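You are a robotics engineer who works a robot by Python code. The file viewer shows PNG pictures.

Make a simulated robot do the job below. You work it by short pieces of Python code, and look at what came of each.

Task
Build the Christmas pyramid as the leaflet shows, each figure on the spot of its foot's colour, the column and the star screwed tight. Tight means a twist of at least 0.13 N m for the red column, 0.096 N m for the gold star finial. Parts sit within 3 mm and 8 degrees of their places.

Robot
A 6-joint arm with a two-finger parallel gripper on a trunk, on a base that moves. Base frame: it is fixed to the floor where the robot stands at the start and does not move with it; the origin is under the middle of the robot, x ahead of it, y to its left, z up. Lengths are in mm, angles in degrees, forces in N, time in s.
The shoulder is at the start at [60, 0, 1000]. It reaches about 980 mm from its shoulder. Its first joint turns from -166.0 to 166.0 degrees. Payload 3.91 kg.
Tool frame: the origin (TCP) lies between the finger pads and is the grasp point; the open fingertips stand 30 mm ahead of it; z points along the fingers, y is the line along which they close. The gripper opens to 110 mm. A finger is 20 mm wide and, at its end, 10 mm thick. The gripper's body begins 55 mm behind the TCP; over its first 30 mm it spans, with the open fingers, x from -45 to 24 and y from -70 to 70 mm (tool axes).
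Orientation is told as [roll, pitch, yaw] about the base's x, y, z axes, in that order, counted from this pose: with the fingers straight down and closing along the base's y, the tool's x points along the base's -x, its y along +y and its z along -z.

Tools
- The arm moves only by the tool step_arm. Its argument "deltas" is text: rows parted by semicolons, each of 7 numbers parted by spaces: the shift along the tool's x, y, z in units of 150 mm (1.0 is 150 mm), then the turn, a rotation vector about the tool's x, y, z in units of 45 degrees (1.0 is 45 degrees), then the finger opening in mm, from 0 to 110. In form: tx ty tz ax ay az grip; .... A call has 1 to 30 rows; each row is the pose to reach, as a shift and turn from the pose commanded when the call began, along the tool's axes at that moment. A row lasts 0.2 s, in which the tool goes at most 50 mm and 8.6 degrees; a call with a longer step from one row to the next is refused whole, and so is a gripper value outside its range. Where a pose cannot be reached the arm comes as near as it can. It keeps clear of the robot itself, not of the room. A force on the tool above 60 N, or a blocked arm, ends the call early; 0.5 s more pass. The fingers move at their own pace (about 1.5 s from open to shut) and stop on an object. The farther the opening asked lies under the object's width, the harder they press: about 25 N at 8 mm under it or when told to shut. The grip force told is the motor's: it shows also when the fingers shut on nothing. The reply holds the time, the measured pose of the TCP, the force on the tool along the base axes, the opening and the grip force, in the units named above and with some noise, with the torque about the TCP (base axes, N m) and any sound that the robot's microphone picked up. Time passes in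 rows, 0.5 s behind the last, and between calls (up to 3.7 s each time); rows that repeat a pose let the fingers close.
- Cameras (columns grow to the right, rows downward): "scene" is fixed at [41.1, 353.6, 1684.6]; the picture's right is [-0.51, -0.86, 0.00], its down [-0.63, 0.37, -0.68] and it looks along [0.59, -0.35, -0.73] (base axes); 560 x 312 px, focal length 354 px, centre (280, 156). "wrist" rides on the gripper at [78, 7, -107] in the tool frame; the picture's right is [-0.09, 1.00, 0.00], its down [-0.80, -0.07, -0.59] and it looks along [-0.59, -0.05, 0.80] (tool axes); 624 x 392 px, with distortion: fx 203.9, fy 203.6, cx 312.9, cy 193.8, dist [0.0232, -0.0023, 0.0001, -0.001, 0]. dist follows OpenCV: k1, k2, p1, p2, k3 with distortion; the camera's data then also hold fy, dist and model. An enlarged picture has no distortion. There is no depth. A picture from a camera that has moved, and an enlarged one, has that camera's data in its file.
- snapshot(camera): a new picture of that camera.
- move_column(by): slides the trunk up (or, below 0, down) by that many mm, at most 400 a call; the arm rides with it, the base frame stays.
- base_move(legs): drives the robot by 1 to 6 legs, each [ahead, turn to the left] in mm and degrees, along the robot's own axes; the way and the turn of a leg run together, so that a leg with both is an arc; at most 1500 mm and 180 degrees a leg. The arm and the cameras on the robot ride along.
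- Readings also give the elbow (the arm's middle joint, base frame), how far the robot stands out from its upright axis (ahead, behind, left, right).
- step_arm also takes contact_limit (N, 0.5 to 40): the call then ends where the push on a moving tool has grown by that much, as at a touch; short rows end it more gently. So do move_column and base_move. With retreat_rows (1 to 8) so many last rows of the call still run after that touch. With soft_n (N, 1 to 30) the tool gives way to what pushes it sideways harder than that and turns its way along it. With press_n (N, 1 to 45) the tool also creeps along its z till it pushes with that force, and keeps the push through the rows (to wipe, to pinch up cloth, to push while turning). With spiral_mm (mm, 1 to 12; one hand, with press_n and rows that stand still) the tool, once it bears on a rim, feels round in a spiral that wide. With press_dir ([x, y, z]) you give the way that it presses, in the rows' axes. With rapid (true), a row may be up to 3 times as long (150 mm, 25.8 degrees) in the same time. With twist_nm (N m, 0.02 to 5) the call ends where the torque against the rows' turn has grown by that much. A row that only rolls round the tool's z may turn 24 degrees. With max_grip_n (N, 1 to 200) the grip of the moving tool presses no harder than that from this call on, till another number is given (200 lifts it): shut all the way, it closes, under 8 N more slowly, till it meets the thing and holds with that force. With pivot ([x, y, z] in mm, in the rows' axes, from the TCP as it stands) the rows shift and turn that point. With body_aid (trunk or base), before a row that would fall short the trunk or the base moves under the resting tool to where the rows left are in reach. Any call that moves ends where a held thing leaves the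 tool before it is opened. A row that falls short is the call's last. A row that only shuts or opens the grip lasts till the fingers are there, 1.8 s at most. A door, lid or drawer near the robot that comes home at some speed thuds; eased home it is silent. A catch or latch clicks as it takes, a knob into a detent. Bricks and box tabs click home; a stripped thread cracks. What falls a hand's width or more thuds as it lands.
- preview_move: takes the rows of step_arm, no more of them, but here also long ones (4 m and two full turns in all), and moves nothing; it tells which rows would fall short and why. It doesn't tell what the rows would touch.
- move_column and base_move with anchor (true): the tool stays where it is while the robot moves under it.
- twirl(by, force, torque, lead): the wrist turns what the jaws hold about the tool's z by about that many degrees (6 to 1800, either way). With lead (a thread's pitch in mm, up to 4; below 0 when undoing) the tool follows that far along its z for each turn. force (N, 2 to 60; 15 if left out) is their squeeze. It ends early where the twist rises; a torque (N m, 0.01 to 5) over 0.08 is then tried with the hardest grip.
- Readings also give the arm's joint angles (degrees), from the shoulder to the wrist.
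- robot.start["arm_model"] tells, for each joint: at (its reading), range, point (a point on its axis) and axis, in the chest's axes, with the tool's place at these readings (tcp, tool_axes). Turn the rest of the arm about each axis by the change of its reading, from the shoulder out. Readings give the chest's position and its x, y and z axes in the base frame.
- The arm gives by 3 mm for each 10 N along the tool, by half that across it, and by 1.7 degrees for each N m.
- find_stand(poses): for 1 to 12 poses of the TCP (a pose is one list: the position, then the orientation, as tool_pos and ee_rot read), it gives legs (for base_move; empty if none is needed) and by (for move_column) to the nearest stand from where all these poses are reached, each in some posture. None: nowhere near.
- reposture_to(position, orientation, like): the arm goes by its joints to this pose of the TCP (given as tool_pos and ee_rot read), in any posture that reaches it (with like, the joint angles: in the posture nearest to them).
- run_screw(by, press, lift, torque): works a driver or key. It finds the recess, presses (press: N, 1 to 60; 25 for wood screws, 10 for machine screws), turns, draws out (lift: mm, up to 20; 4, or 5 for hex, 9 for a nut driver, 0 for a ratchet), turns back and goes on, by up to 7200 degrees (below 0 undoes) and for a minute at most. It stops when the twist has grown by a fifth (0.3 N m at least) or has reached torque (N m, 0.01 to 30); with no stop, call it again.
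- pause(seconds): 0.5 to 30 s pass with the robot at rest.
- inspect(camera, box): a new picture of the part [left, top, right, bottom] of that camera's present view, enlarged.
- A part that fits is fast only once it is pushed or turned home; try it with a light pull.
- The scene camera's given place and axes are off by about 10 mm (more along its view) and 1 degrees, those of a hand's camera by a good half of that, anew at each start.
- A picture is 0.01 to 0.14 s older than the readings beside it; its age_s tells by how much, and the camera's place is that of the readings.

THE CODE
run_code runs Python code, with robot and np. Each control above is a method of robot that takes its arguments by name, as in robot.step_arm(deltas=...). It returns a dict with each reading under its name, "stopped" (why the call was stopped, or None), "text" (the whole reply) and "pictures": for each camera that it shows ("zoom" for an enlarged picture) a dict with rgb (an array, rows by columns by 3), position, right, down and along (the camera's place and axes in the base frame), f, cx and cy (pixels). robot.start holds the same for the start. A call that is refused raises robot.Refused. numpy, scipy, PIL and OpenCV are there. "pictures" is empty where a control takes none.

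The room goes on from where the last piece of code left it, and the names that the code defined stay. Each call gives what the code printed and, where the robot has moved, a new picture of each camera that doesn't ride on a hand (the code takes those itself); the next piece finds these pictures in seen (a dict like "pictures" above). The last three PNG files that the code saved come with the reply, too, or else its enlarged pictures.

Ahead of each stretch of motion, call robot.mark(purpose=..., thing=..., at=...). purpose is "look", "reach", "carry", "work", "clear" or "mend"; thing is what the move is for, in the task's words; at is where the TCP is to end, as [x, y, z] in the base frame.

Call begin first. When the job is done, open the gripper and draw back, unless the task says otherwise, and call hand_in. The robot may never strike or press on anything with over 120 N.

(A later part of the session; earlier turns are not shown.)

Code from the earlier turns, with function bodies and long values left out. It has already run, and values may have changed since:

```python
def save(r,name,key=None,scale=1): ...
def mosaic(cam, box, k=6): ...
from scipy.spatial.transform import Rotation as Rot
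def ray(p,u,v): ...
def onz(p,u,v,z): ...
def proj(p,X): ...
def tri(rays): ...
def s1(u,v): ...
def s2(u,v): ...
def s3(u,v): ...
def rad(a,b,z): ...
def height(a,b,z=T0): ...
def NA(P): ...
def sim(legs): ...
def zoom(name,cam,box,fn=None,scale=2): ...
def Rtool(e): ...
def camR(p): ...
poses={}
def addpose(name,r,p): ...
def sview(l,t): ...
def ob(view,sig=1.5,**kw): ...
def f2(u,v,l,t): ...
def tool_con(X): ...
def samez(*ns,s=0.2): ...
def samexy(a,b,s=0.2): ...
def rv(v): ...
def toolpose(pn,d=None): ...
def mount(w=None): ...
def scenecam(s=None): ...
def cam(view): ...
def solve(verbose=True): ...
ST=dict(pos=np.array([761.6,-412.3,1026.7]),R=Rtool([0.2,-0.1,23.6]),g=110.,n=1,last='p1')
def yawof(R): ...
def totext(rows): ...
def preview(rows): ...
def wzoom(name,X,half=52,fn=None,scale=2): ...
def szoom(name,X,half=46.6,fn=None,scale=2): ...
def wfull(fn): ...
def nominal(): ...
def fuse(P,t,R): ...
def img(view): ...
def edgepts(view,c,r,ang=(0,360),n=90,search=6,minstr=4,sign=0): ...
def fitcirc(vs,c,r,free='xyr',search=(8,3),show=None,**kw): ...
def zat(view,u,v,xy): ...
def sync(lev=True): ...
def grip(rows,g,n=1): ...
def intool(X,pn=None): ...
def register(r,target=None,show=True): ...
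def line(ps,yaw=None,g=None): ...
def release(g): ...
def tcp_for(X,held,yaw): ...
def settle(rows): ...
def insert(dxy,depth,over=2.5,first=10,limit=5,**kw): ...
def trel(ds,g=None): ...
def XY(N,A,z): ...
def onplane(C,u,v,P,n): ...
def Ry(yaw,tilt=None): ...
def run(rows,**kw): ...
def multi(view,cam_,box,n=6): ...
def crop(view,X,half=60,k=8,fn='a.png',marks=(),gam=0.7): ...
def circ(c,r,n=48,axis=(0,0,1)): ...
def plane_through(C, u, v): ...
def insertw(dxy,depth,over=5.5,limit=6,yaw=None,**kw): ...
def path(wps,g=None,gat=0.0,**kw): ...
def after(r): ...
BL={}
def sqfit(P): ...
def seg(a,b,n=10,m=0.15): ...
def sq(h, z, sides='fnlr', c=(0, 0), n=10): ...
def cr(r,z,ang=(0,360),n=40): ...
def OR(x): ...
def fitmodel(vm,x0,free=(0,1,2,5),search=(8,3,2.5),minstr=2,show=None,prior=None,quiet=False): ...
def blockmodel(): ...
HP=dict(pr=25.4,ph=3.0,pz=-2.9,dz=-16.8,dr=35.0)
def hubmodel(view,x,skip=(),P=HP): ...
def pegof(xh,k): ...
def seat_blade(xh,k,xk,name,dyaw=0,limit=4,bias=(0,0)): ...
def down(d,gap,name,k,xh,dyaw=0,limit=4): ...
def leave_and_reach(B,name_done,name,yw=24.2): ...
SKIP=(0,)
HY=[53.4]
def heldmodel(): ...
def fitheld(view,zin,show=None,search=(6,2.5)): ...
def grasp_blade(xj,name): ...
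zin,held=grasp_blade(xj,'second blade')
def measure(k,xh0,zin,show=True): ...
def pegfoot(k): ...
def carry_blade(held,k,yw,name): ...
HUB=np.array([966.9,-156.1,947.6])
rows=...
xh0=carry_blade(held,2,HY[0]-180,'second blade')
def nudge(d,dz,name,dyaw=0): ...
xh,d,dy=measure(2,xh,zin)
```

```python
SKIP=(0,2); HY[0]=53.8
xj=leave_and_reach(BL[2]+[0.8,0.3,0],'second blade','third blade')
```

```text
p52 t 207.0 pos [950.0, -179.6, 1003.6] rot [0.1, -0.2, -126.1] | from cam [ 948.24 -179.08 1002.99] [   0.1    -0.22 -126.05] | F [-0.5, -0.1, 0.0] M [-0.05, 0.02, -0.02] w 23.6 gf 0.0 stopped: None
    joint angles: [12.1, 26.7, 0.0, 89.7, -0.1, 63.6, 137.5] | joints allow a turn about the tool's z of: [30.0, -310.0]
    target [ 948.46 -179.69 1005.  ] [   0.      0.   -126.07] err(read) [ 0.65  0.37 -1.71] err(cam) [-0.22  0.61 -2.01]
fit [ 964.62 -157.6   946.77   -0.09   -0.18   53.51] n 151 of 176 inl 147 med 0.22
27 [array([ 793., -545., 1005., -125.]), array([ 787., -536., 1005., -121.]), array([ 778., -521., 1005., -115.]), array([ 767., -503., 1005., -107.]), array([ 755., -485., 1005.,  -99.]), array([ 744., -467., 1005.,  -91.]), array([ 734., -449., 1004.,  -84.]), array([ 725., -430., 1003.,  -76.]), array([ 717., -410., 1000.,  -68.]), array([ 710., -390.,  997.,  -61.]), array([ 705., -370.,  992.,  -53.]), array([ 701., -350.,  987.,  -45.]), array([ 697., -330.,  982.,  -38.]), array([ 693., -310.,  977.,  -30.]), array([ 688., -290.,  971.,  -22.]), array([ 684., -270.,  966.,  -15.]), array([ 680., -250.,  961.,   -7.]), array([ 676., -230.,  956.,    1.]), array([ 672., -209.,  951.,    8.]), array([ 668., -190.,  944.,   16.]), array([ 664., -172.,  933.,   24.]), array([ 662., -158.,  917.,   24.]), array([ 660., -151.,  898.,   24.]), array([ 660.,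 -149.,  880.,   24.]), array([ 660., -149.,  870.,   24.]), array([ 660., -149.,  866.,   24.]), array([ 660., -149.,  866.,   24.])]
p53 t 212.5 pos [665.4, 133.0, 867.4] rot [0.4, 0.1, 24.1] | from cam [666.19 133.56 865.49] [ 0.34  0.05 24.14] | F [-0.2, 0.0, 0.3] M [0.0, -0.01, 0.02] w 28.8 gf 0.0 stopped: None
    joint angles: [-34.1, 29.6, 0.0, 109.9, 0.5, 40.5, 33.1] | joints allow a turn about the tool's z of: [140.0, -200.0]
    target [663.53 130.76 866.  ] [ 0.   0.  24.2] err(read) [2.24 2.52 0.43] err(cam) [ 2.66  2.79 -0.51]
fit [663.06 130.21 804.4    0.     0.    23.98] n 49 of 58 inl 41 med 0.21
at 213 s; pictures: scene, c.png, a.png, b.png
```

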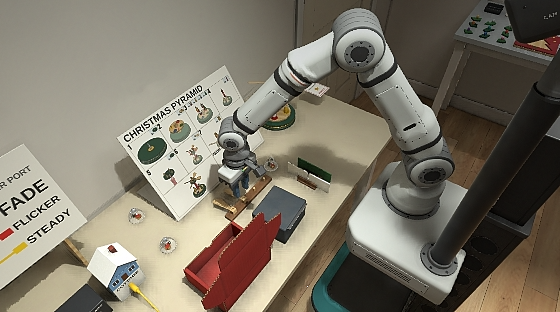

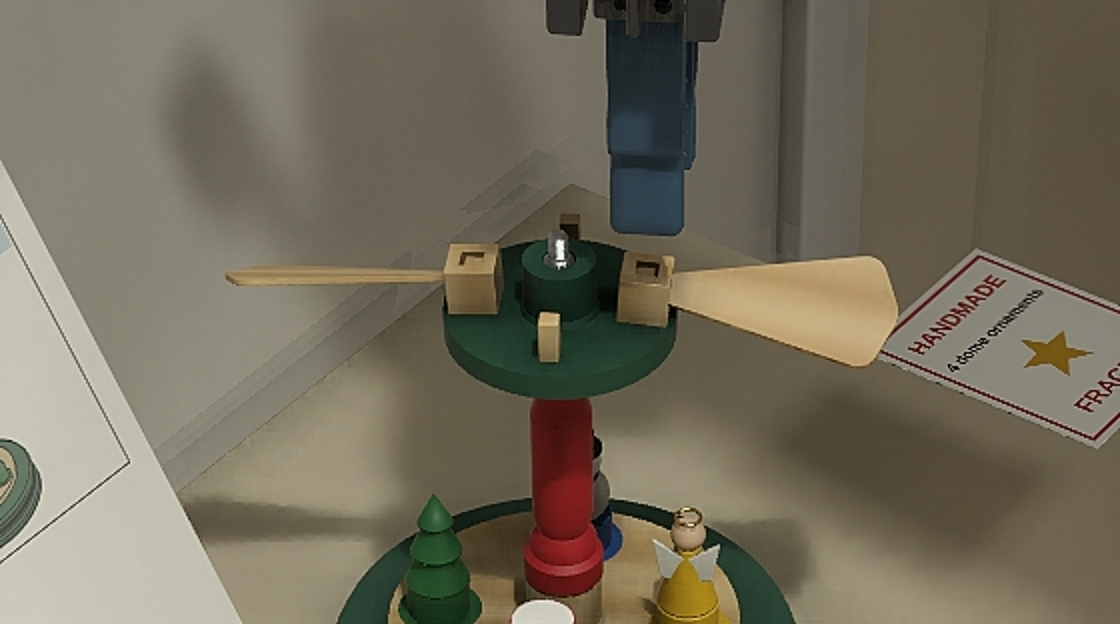

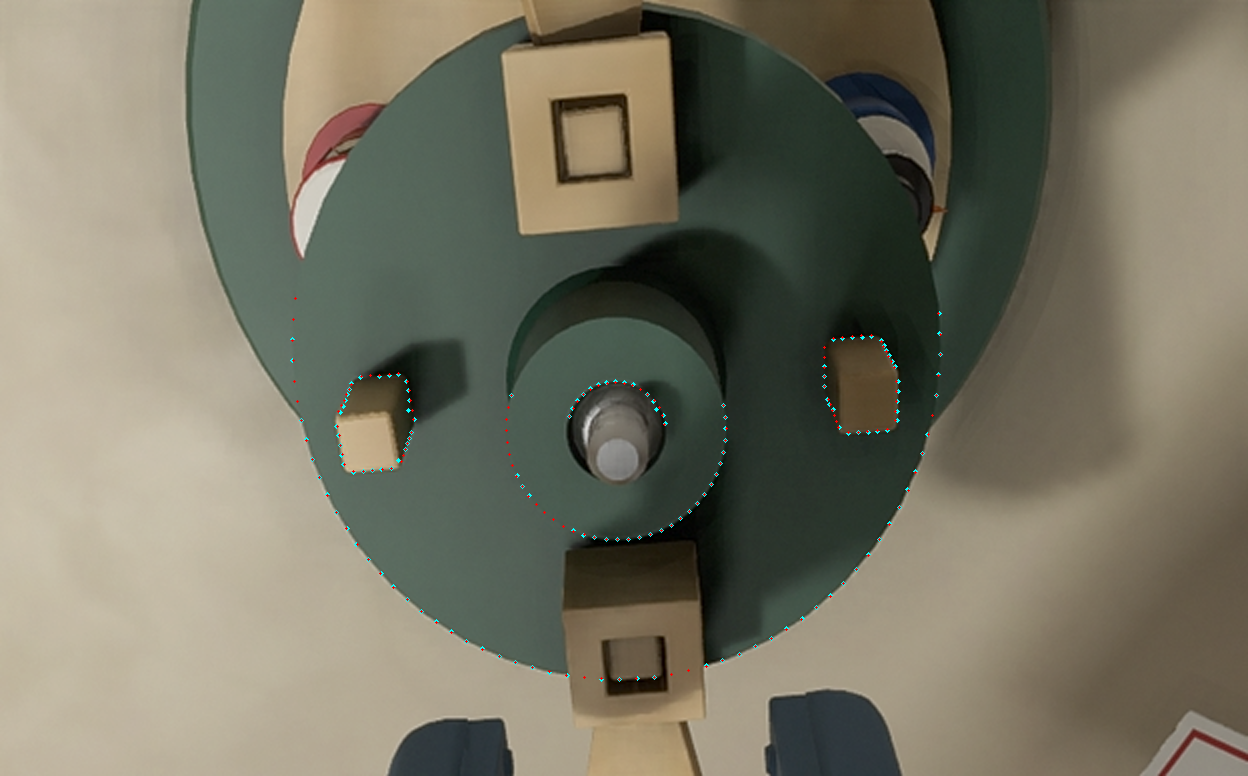

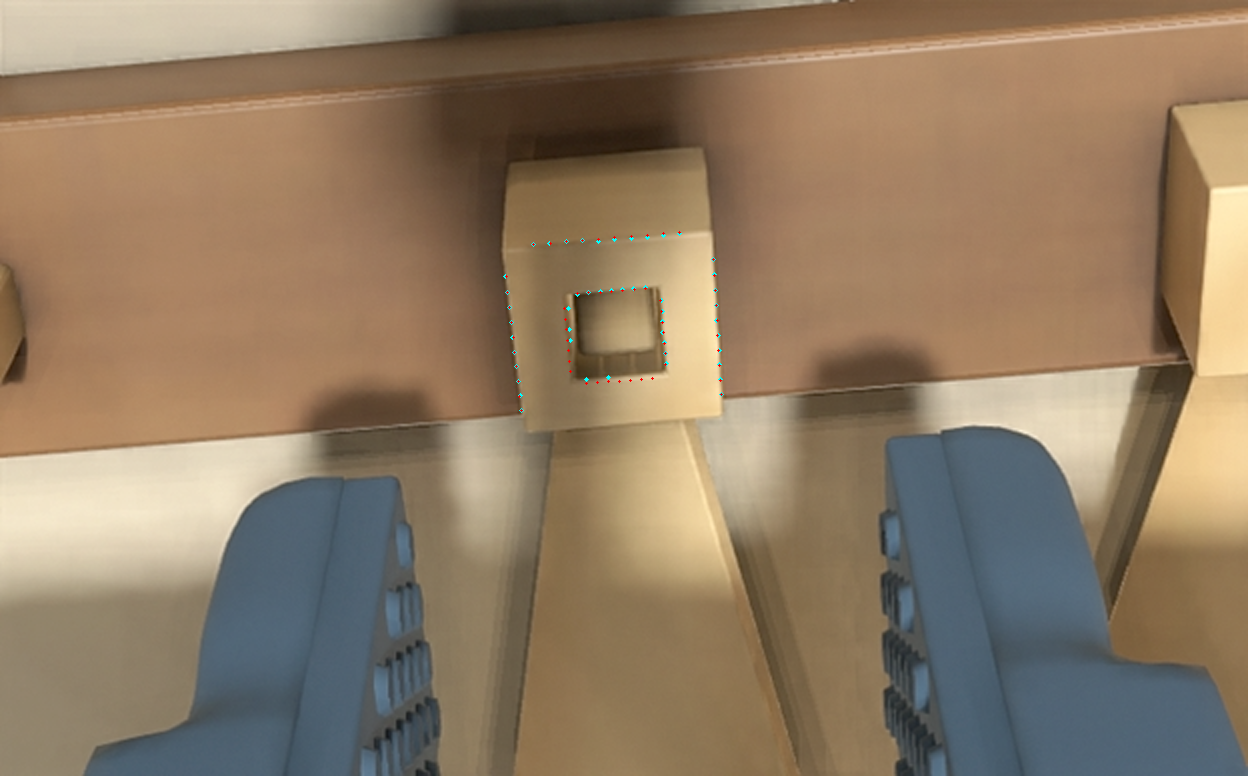

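```python
zin,held=grasp_blade(xj,'third blade')
ok=14<poses[ST['last']]['r']['gripper_width']<15.3 and np.abs(held[:2]).max()<2.5
if ok:
    HUB=np.array([966.0,-157.0,947.5])
    xh0=carry_blade(held+[1.4,0,0],3,HY[0]-90,'third blade')
    xh0[:2]+=-1.4*Ry(ST['yaw'])[:2,0]
    xh,d,dy=measure(3,xh0,zin)
```

```text
p54 t 214.5 pos [662.4, 129.1, 821.8] rot [-0.1, -0.2, 24.1] | from cam [661.74 129.49 821.91] [ 0.08 -0.16 24.15] | F [-0.9, 0.3, 4.0] M [0.04, 0.1, 0.0] w 14.6 gf 20.1 stopped: None
    mean force: [-0.43, -0.25, 2.89] | joint angles: [-34.4, 33.8, 0.0, 111.8, -0.1, 34.3, 33.8] | joints allow a turn about the tool's z of: [130.0, -200.0]
    target [663.06 130.21 821.  ] [ 0.    0.   23.98] err(read) [-0.93 -1.    0.87] err(cam) [-1.32 -0.72  0.91]
fit [663.87 130.04 804.2    0.     1.12  24.12] n 62 of 72 inl 59 med 0.2
  top in tool [-1.87  0.05 17.67] bottom [-1.52  0.06 33.27] pitch 1.3034915458197909 dyaw -0.011780833967748094
20 [array([ 658., -150.,  826.,   24.]), array([ 658., -150.,  841.,   24.]), array([ 658., -150.,  865.,   24.]), array([ 659., -152.,  899.,   21.]), array([ 662., -173.,  932.,   16.]), array([ 668., -210.,  948.,   11.]), array([ 673., -248.,  961.,    6.]), array([ 679., -285.,  974.,    1.]), array([ 685., -323.,  988.,   -4.]), array([ 691., -361., 1001.,   -9.]), array([ 699., -399., 1014.,  -14.]), array([ 716., -434., 1022.,  -19.]), array([ 743., -465., 1024.,  -24.]), array([ 771., -494., 1025.,  -29.]), array([ 799., -523., 1027.,  -34.]), array([ 822., -547., 1021.,  -36.]), array([ 831., -556., 1002.,  -36.]), array([ 832., -557.,  987.,  -36.]), array([ 832., -557.,  982.,  -36.]), array([ 832., -557.,  982.,  -36.])]
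p55 t 218.8 pos [986.4, -174.1, 984.2] rot [-0.3, -0.1, -36.4] | from cam [ 984.61 -174.33  984.19] [ -0.33  -0.18 -36.32] | F [0.5, 0.3, 0.0] M [-0.01, -0.01, -0.01] w 14.5 gf 19.2 stopped: None
    joint angles: [12.2, 32.8, 0.0, 82.8, -0.3, 64.5, 47.7] | joints allow a turn about the tool's z of: [120.0, -220.0]
    target [ 986.37 -172.14  982.27] [  0.     0.   -36.49] err(read) [-0.91 -2.06  1.89] err(cam) [-1.76 -2.19  1.92]
fit [ 966.26 -158.54  947.16   -0.19    0.13   53.28] n 97 of 164 inl 92 med 0.17
fit [ 986.92 -175.41  966.5     0.      1.11  -35.89] n 67 of 72 inl 64 med 0.23
  top in tool [-1.85 -0.01 17.68] bottom [-1.51  0.07 33.27] pitch 1.2483797823667788 dyaw 0.4695015218359231
offset in tool [0.84 1.2  6.64] dyaw -0.8285493008141884
at 219 s; pictures: scene, b.png, a.png, c.png
```

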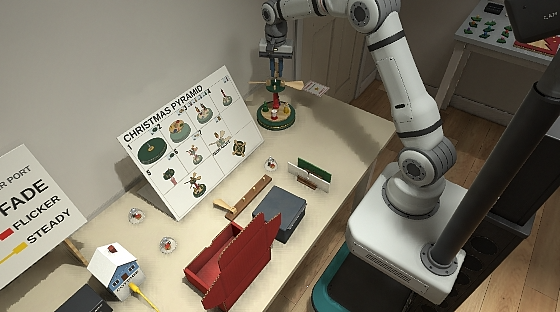

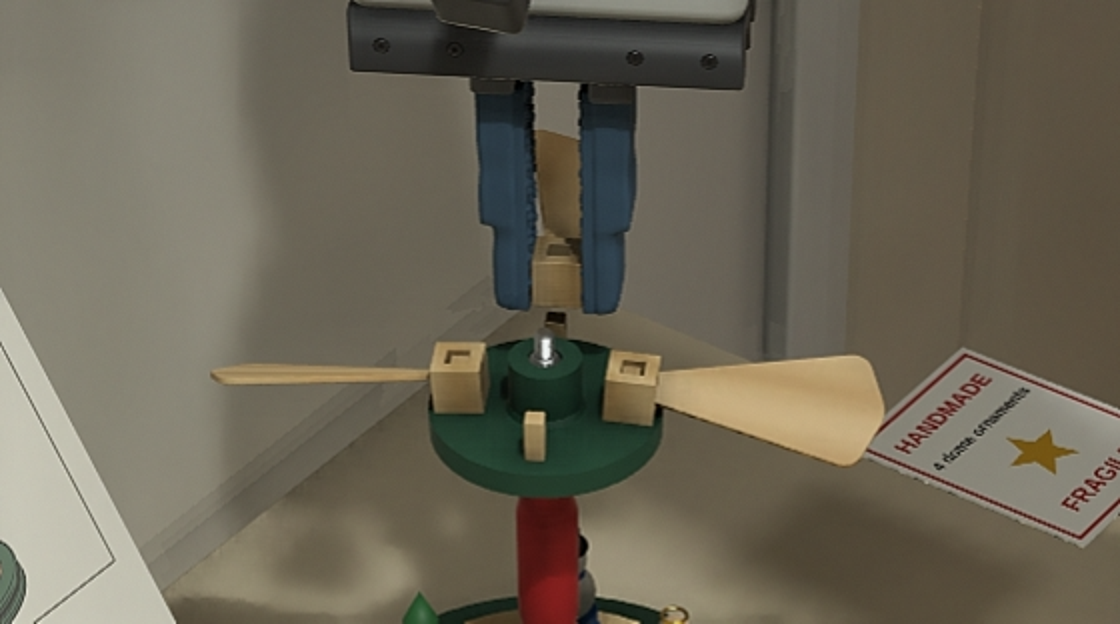

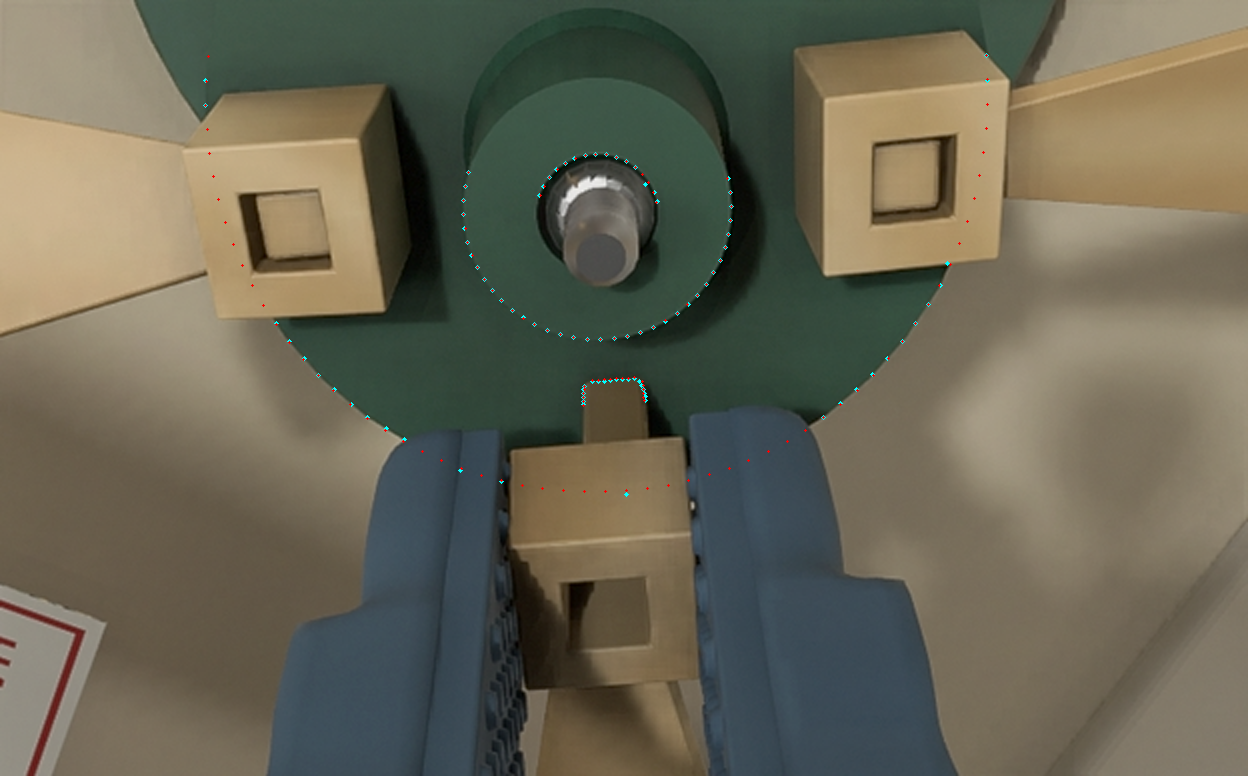

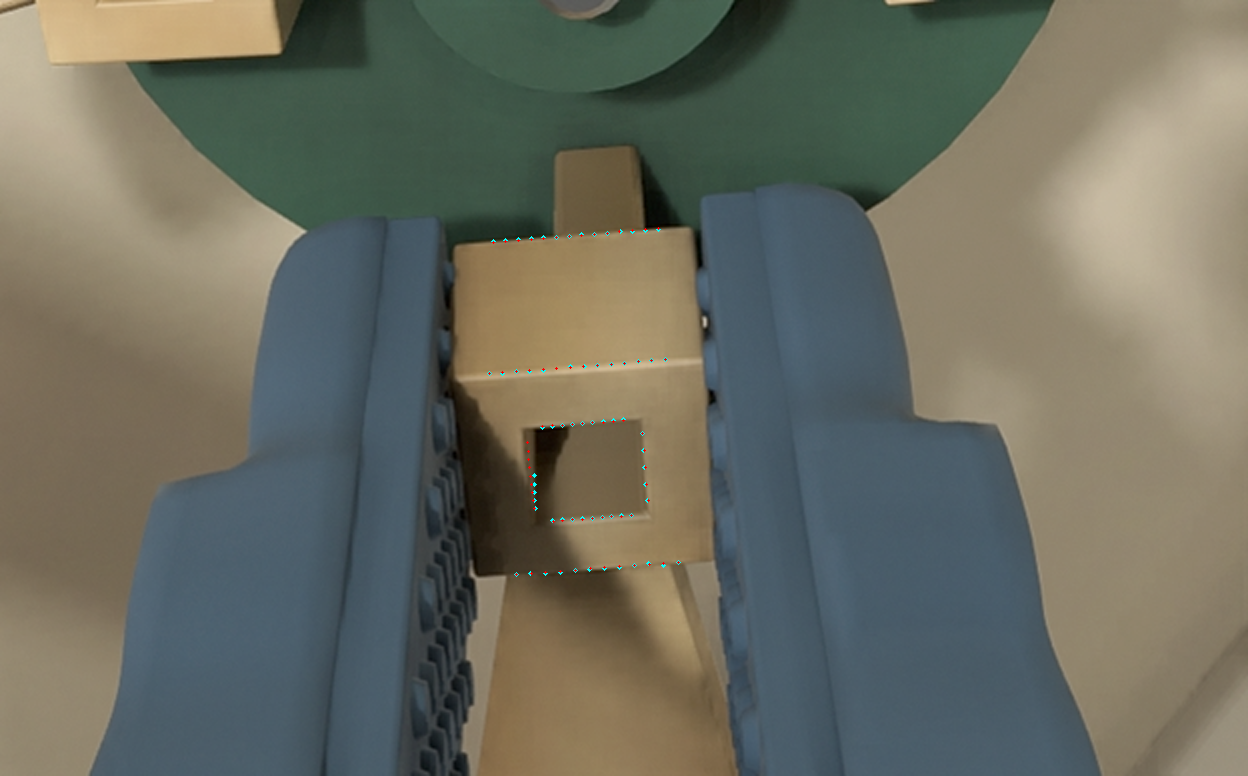

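```python
r=nudge(d*0.8,3.2,'third blade',dyaw=-0.5)
xh,d,dy=measure(3,xh,zin)
if np.linalg.norm(d[:2])<1.1:
    xh2=down(d*0.65,-d[2],'third blade',3,xh)
```

```text
p56 t 219.3 pos [986.9, -172.8, 981.3] rot [-0.3, -0.1, -36.9] | from cam [ 984.57 -171.83  980.8 ] [ -0.2   -0.13 -36.76] | F [0.3, 0.0, 0.1] M [-0.02, 0.06, 0.0] w 14.5 gf 19.6 stopped: None
    joint angles: [12.0, 33.0, 0.0, 83.1, -0.3, 64.1, 48.4] | joints allow a turn about the tool's z of: [120.0, -220.0]
    target [ 985.48 -173.06  980.97] [  0.     0.   -36.99] err(read) [0.18 0.68 0.08] err(cam) [-0.91  1.23 -0.16]
fit [ 966.64 -158.35  947.62   -0.06   -0.03   53.21] n 92 of 164 inl 87 med 0.17
fit [ 987.11 -173.56  963.37    0.      1.1   -36.47] n 69 of 72 inl 62 med 0.26
  top in tool [-1.83 -0.   17.67] bottom [-1.5   0.07 33.27] pitch 1.210851146684 dyaw 0.3628934564956694
offset in tool [-0.29 -0.06  3.13] dyaw -0.3236234779225242
p57 t 221.0 pos [987.8, -172.3, 974.8] rot [-0.3, -0.1, -36.9] | from cam [ 986.94 -171.83  974.04] [ -0.22  -0.16 -36.7 ] | F [0.1, -0.6, 0.4] M [0.0, -0.02, -0.01] w 14.5 gf 19.7 stopped: stopped in row 6: the force on the tool changed by as much as was asked; the commanded pose now lies on the row's line, as far along as the tool got
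    joint angles: [12.0, 33.5, 0.0, 83.1, -0.3, 63.4, 48.4] | joints allow a turn about the tool's z of: [120.0, -220.0] | stopped in row 6: the force on the tool changed by as much as was asked; the commanded pose now lies on the row's line, as far along as the tool got
down 6.640429862974656 gap 3.124832939173757 seat 17.124832939173757
fit [ 966.36 -157.74  948.94   -0.03    0.01   36.48] n 79 of 144 inl 76 med 0.11
peg top in tool [ 1.01 -8.22 28.49]
at 221 s; pictures: scene, c.png, b.png, a.png
```

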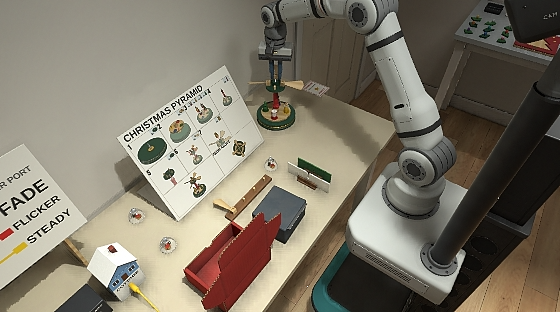

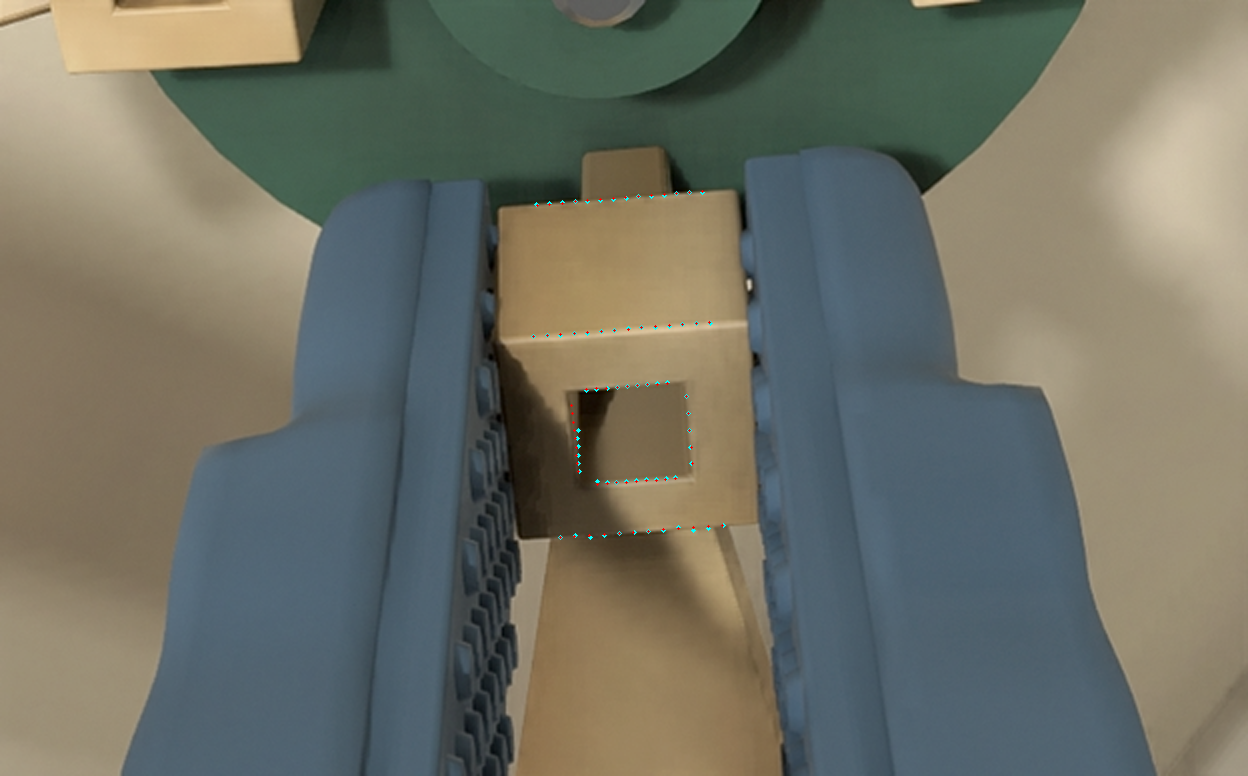

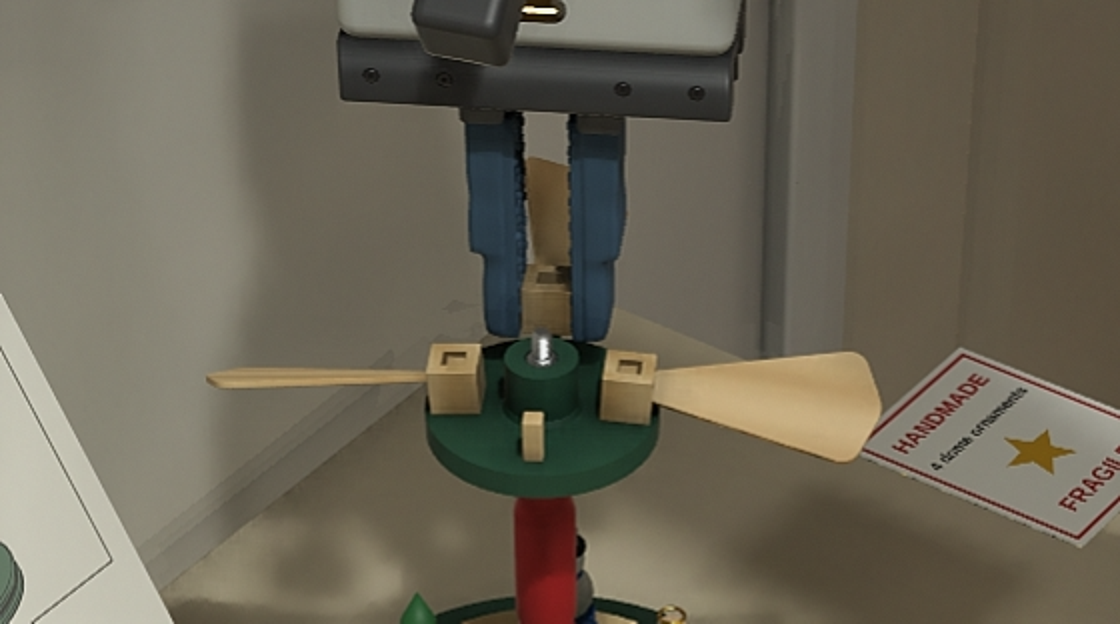

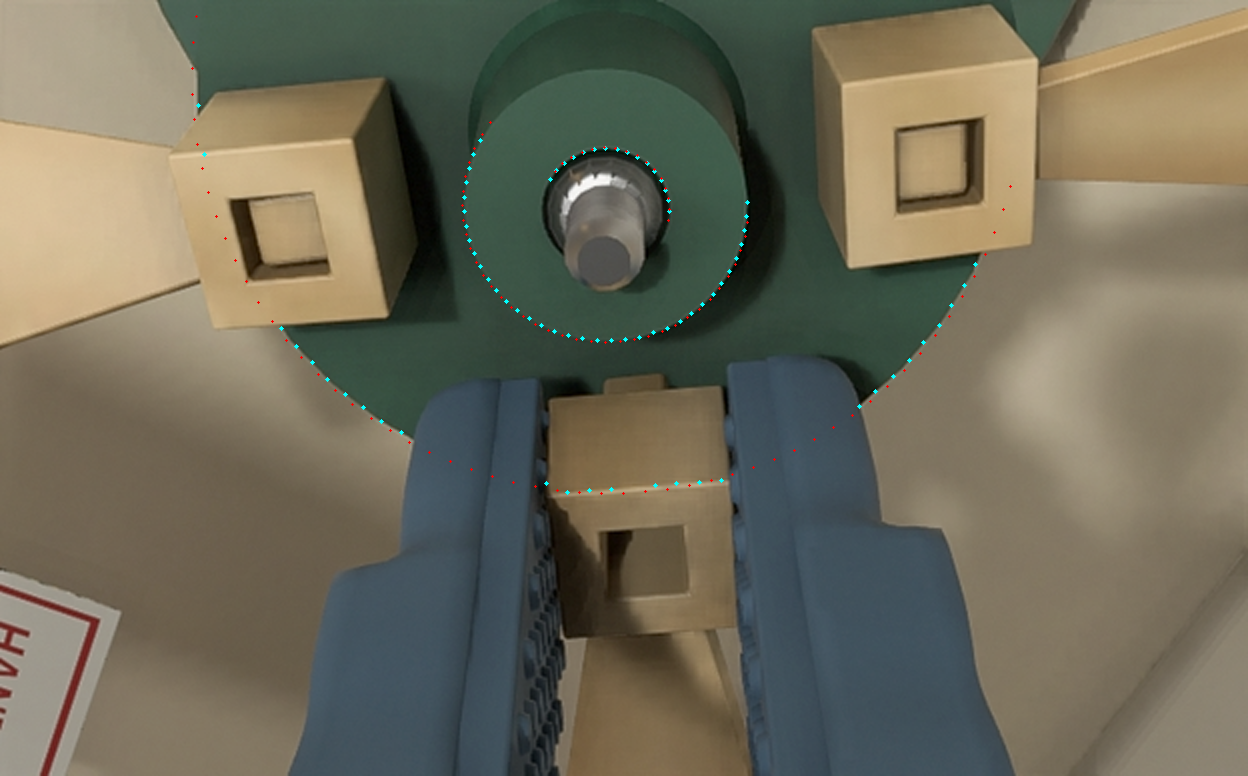

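```python
xh_=np.r_[966.4,-157.8,948.5,0,0,54.5]
xh3,d,dy=measure(3,xh_,zin)
f=crop('sp57',pegof(xh3,3),half=45,k=12,fn='b.png')
```

```text
fit [ 966.84 -158.18  947.28    0.01   -0.     54.43] n 97 of 164 inl 86 med 0.15
fit [ 988.74 -173.32  956.73    0.      1.04  -36.46] n 69 of 72 inl 64 med 0.27
  top in tool [-1.84  0.   17.67] bottom [-1.53  0.07 33.27] pitch 1.1636966425326585 dyaw 0.3424925327527717
offset in tool [ 0.82 -0.46 -3.14] dyaw 0.8828612354741381
at 221 s; pictures: a.png, c.png, b.png
```

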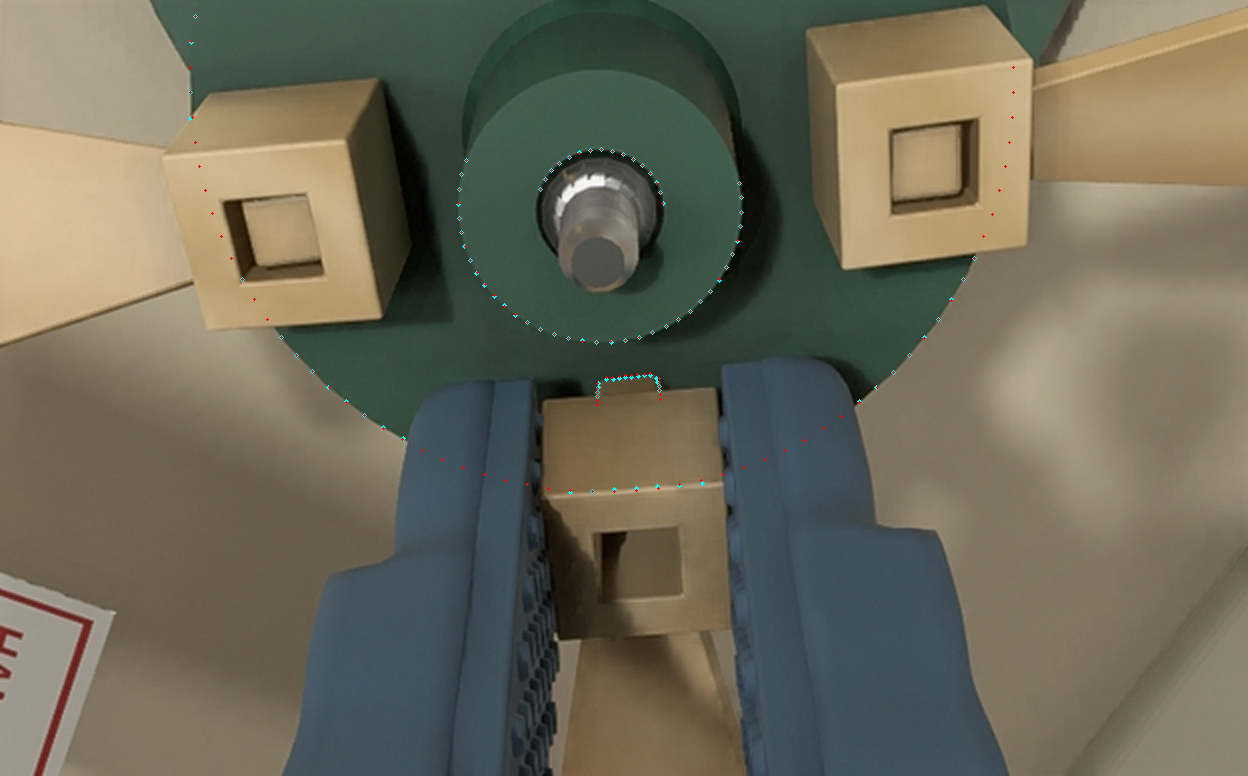

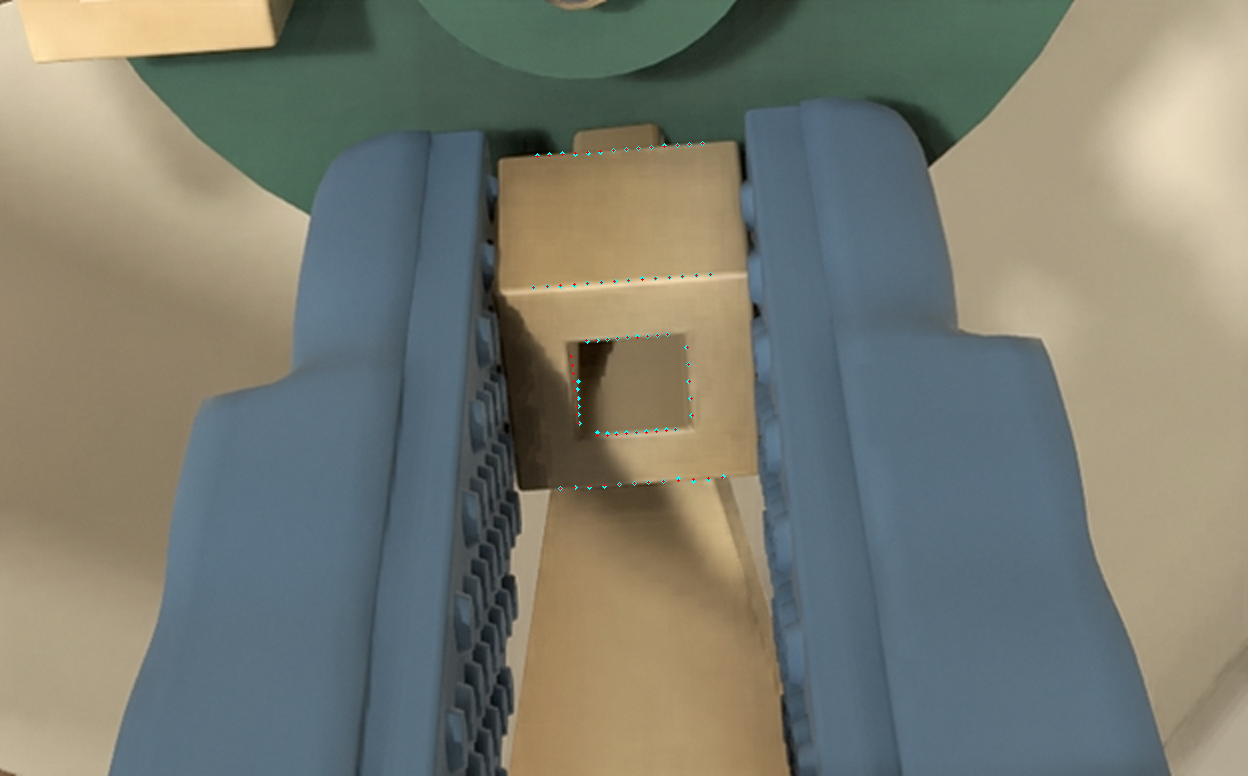

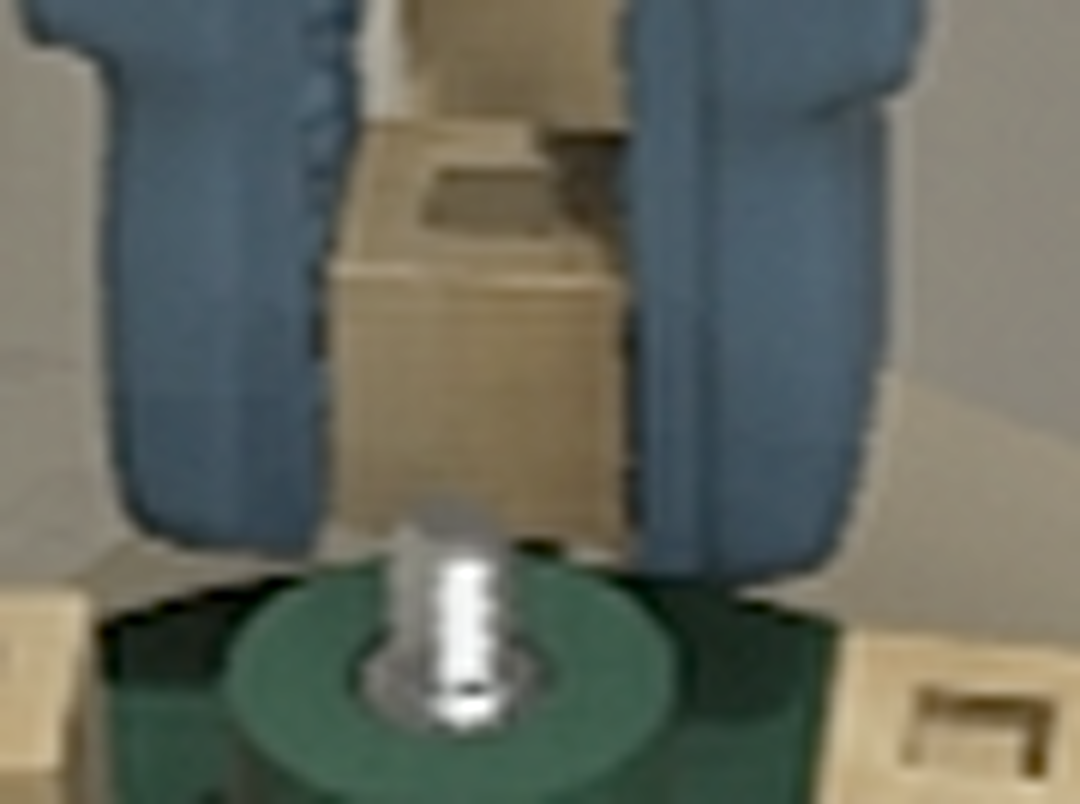

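```python
tp,tR=toolpose(ST['last']); ST['pos']=tp.copy(); ST['R']=Ry(ST['yaw']); ST['yaw_next']=ST['yaw']
rem=14+(-d[2]); print(rem)
rows=[(tp+[d[0]*0.7,d[1]*0.7,-z],Ry(ST['yaw']),ST['g']) for z in [1,3,5.5,8,rem-1]+list(rem+np.arange(0,6,1.0))]
robot.mark(purpose='carry',thing='third blade',at=list(tp+[d[0]*0.7,d[1]*0.7,-rem]))
r=run(rows,contact_limit=5); print('down',tp[2]-toolpose(ST['last'])[0][2],'of',rem)
v=ST['last']; pg=pegof(xh3,3); wzoom(v,pg+0.35*(HUB-pg),72,'a.png'); szoom('s'+v,pg,fn='b.png')
x=fitcirc(v,xh3[:3],11,'xyz',search=(10,2.5),ang=(ST['yaw']-110,ST['yaw']+110)); print('boss top in tool',intool(x),'block top',zin[2])
```

```text
10.862197629983939
p58 t 223.4 pos [986.1, -171.3, 963.2] rot [-0.2, -0.1, -36.9] | from cam [ 986.83 -171.93  962.22] [ -0.29  -0.14 -36.82] | F [0.8, -0.7, 1.3] M [-0.01, 0.01, 0.01] w 14.5 gf 19.5 stopped: stopped in row 10: the force on the tool changed by as much as was asked; the commanded pose now lies on the row's line, as far along as the tool got
    joint angles: [12.0, 34.1, 0.0, 84.1, -0.3, 61.9, 48.4] | joints allow a turn about the tool's z of: [120.0, -220.0] | stopped in row 10: the force on the tool changed by as much as was asked; the commanded pose now lies on the row's line, as far along as the tool got
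down 11.707565115338866 of 10.862197629983939
circle [ 966.6  -157.09  947.64   11.  ] n 89 inl 88 med 0.09
boss top in tool [24.62 -0.25 15.01] block top 17.674798756199774
at 223 s; pictures: scene, a.png, b.png
```

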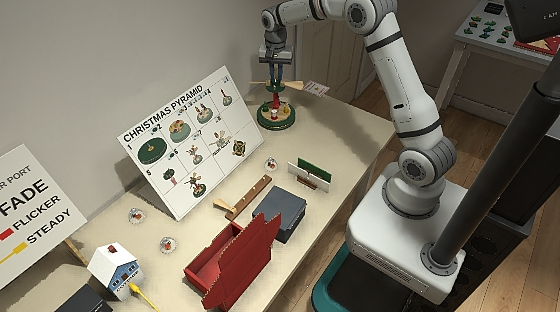

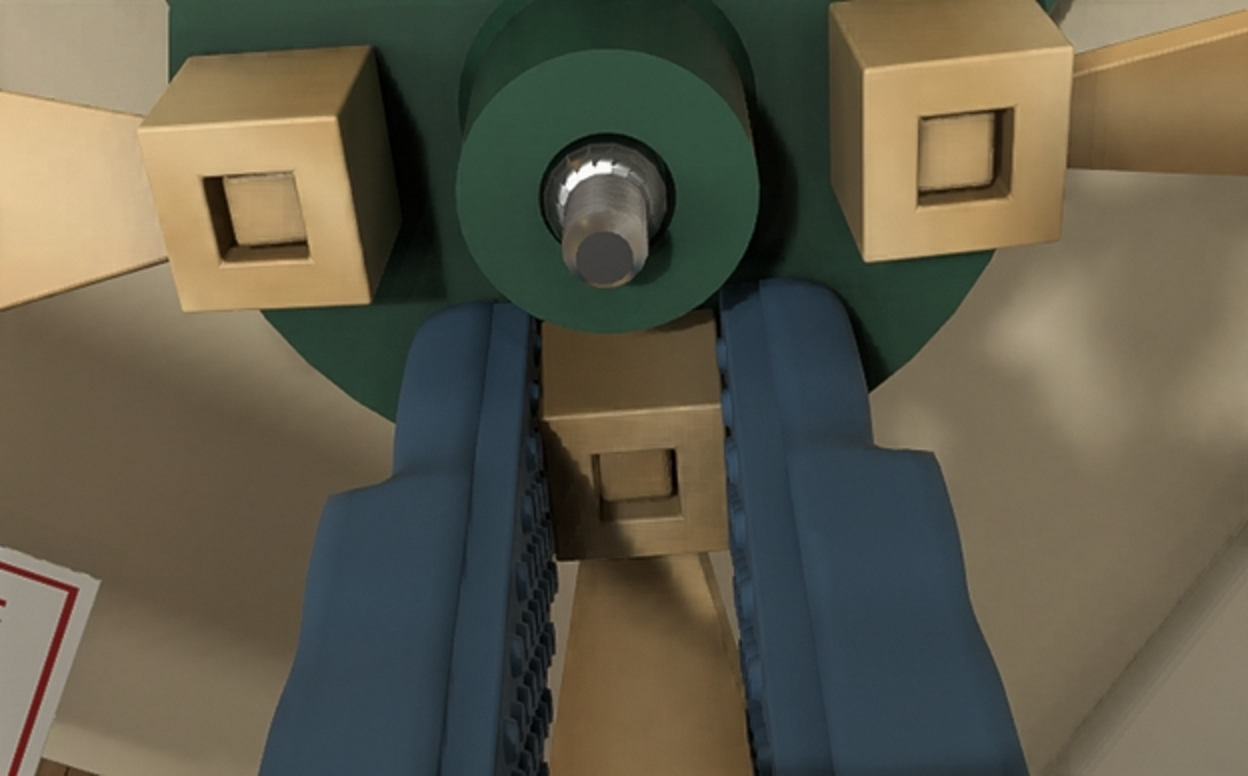

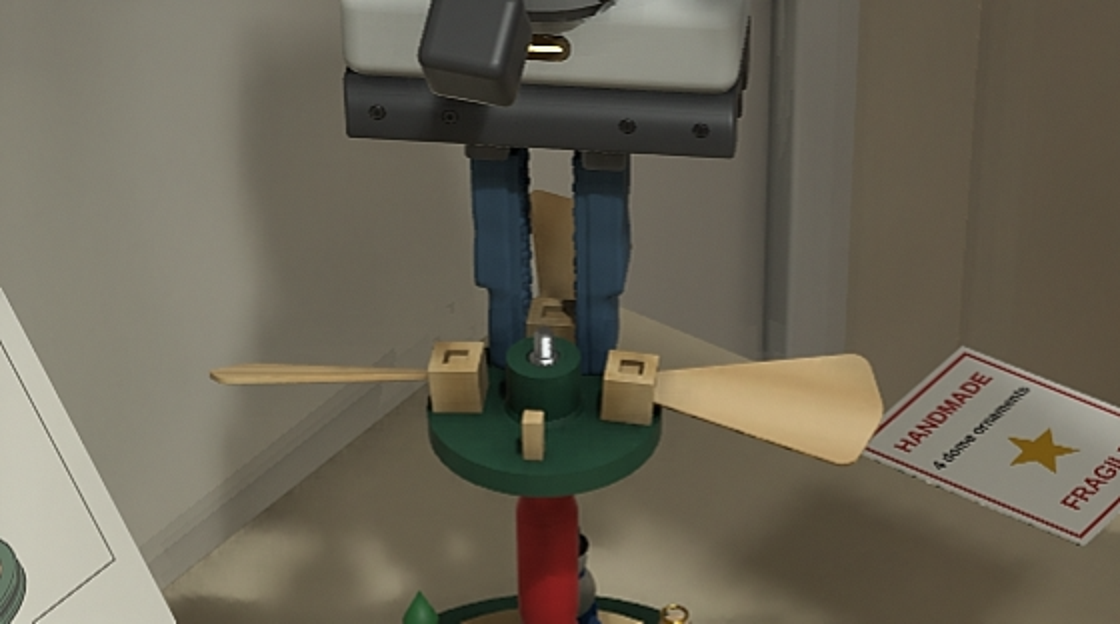

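```python
SKIP=(0,2,3); HY[0]=53.6
xj=leave_and_reach(BL[1]+[0.6,0.0,0],'third blade','fourth blade'); print(HY)
```

```text
p59 t 224.8 pos [985.7, -171.3, 1006.1] rot [-0.2, -0.1, -36.9] | from cam [ 985.88 -171.92 1005.51] [ -0.25  -0.27 -36.71] | F [-0.5, 0.0, -0.4] M [-0.01, 0.01, 0.02] w 23.4 gf 0.1 stopped: None
    joint angles: [11.9, 31.8, 0.0, 81.0, -0.3, 67.3, 48.5] | joints allow a turn about the tool's z of: [120.0, -220.0]
    target [ 986.64 -171.76 1005.  ] [  0.     0.   -36.99] err(read) [-0.95  0.17  0.74] err(cam) [-0.77 -0.16  0.51]
fit [ 966.72 -158.11  947.06    0.1    -0.07   53.78] n 122 of 144 inl 119 med 0.13
18 [array([ 828., -552., 1005.,  -36.]), array([ 815., -536., 1005.,  -33.]), array([ 793., -511., 1005.,  -29.]), array([ 767., -481., 1005.,  -24.]), array([ 742., -450., 1005.,  -19.]), array([ 721., -415., 1002.,  -14.]), array([ 708., -378.,  996.,   -9.]), array([ 701., -339.,  987.,   -4.]), array([ 694., -300.,  979.,    2.]), array([ 687., -262.,  970.,    7.]), array([ 681., -223.,  962.,   12.]), array([ 674., -184.,  954.,   17.]), array([ 667., -146.,  944.,   22.]), array([ 661., -113.,  923.,   24.]), array([ 659., -100.,  893.,   24.]), array([659., -99., 873.,  24.]), array([659., -99., 866.,  24.]), array([659., -99., 866.,  24.])]
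p60 t 228.7 pos [642.4, 175.8, 865.7] rot [0.0, 0.0, 24.1] | from cam [641.6  177.49 865.55] [ 0.07 -0.12 24.34] | F [0.3, -0.5, -0.8] M [0.01, 0.0, -0.01] w 28.6 gf 0.0 stopped: None
    joint angles: [-38.9, 32.4, 0.0, 104.9, 0.0, 42.7, 38.3] | joints allow a turn about the tool's z of: [130.0, -210.0]
    target [642.87 175.99 866.  ] [ 0.   0.  24.2] err(read) [-0.88  0.52 -0.41] err(cam) [-1.27  1.49 -0.45]
fit [642.56 176.43 804.4    0.     0.    24.22] n 55 of 58 inl 49 med 0.22
[np.float64(53.78236760327789)]
at 229 s; pictures: scene, c.png, a.png, b.png
```

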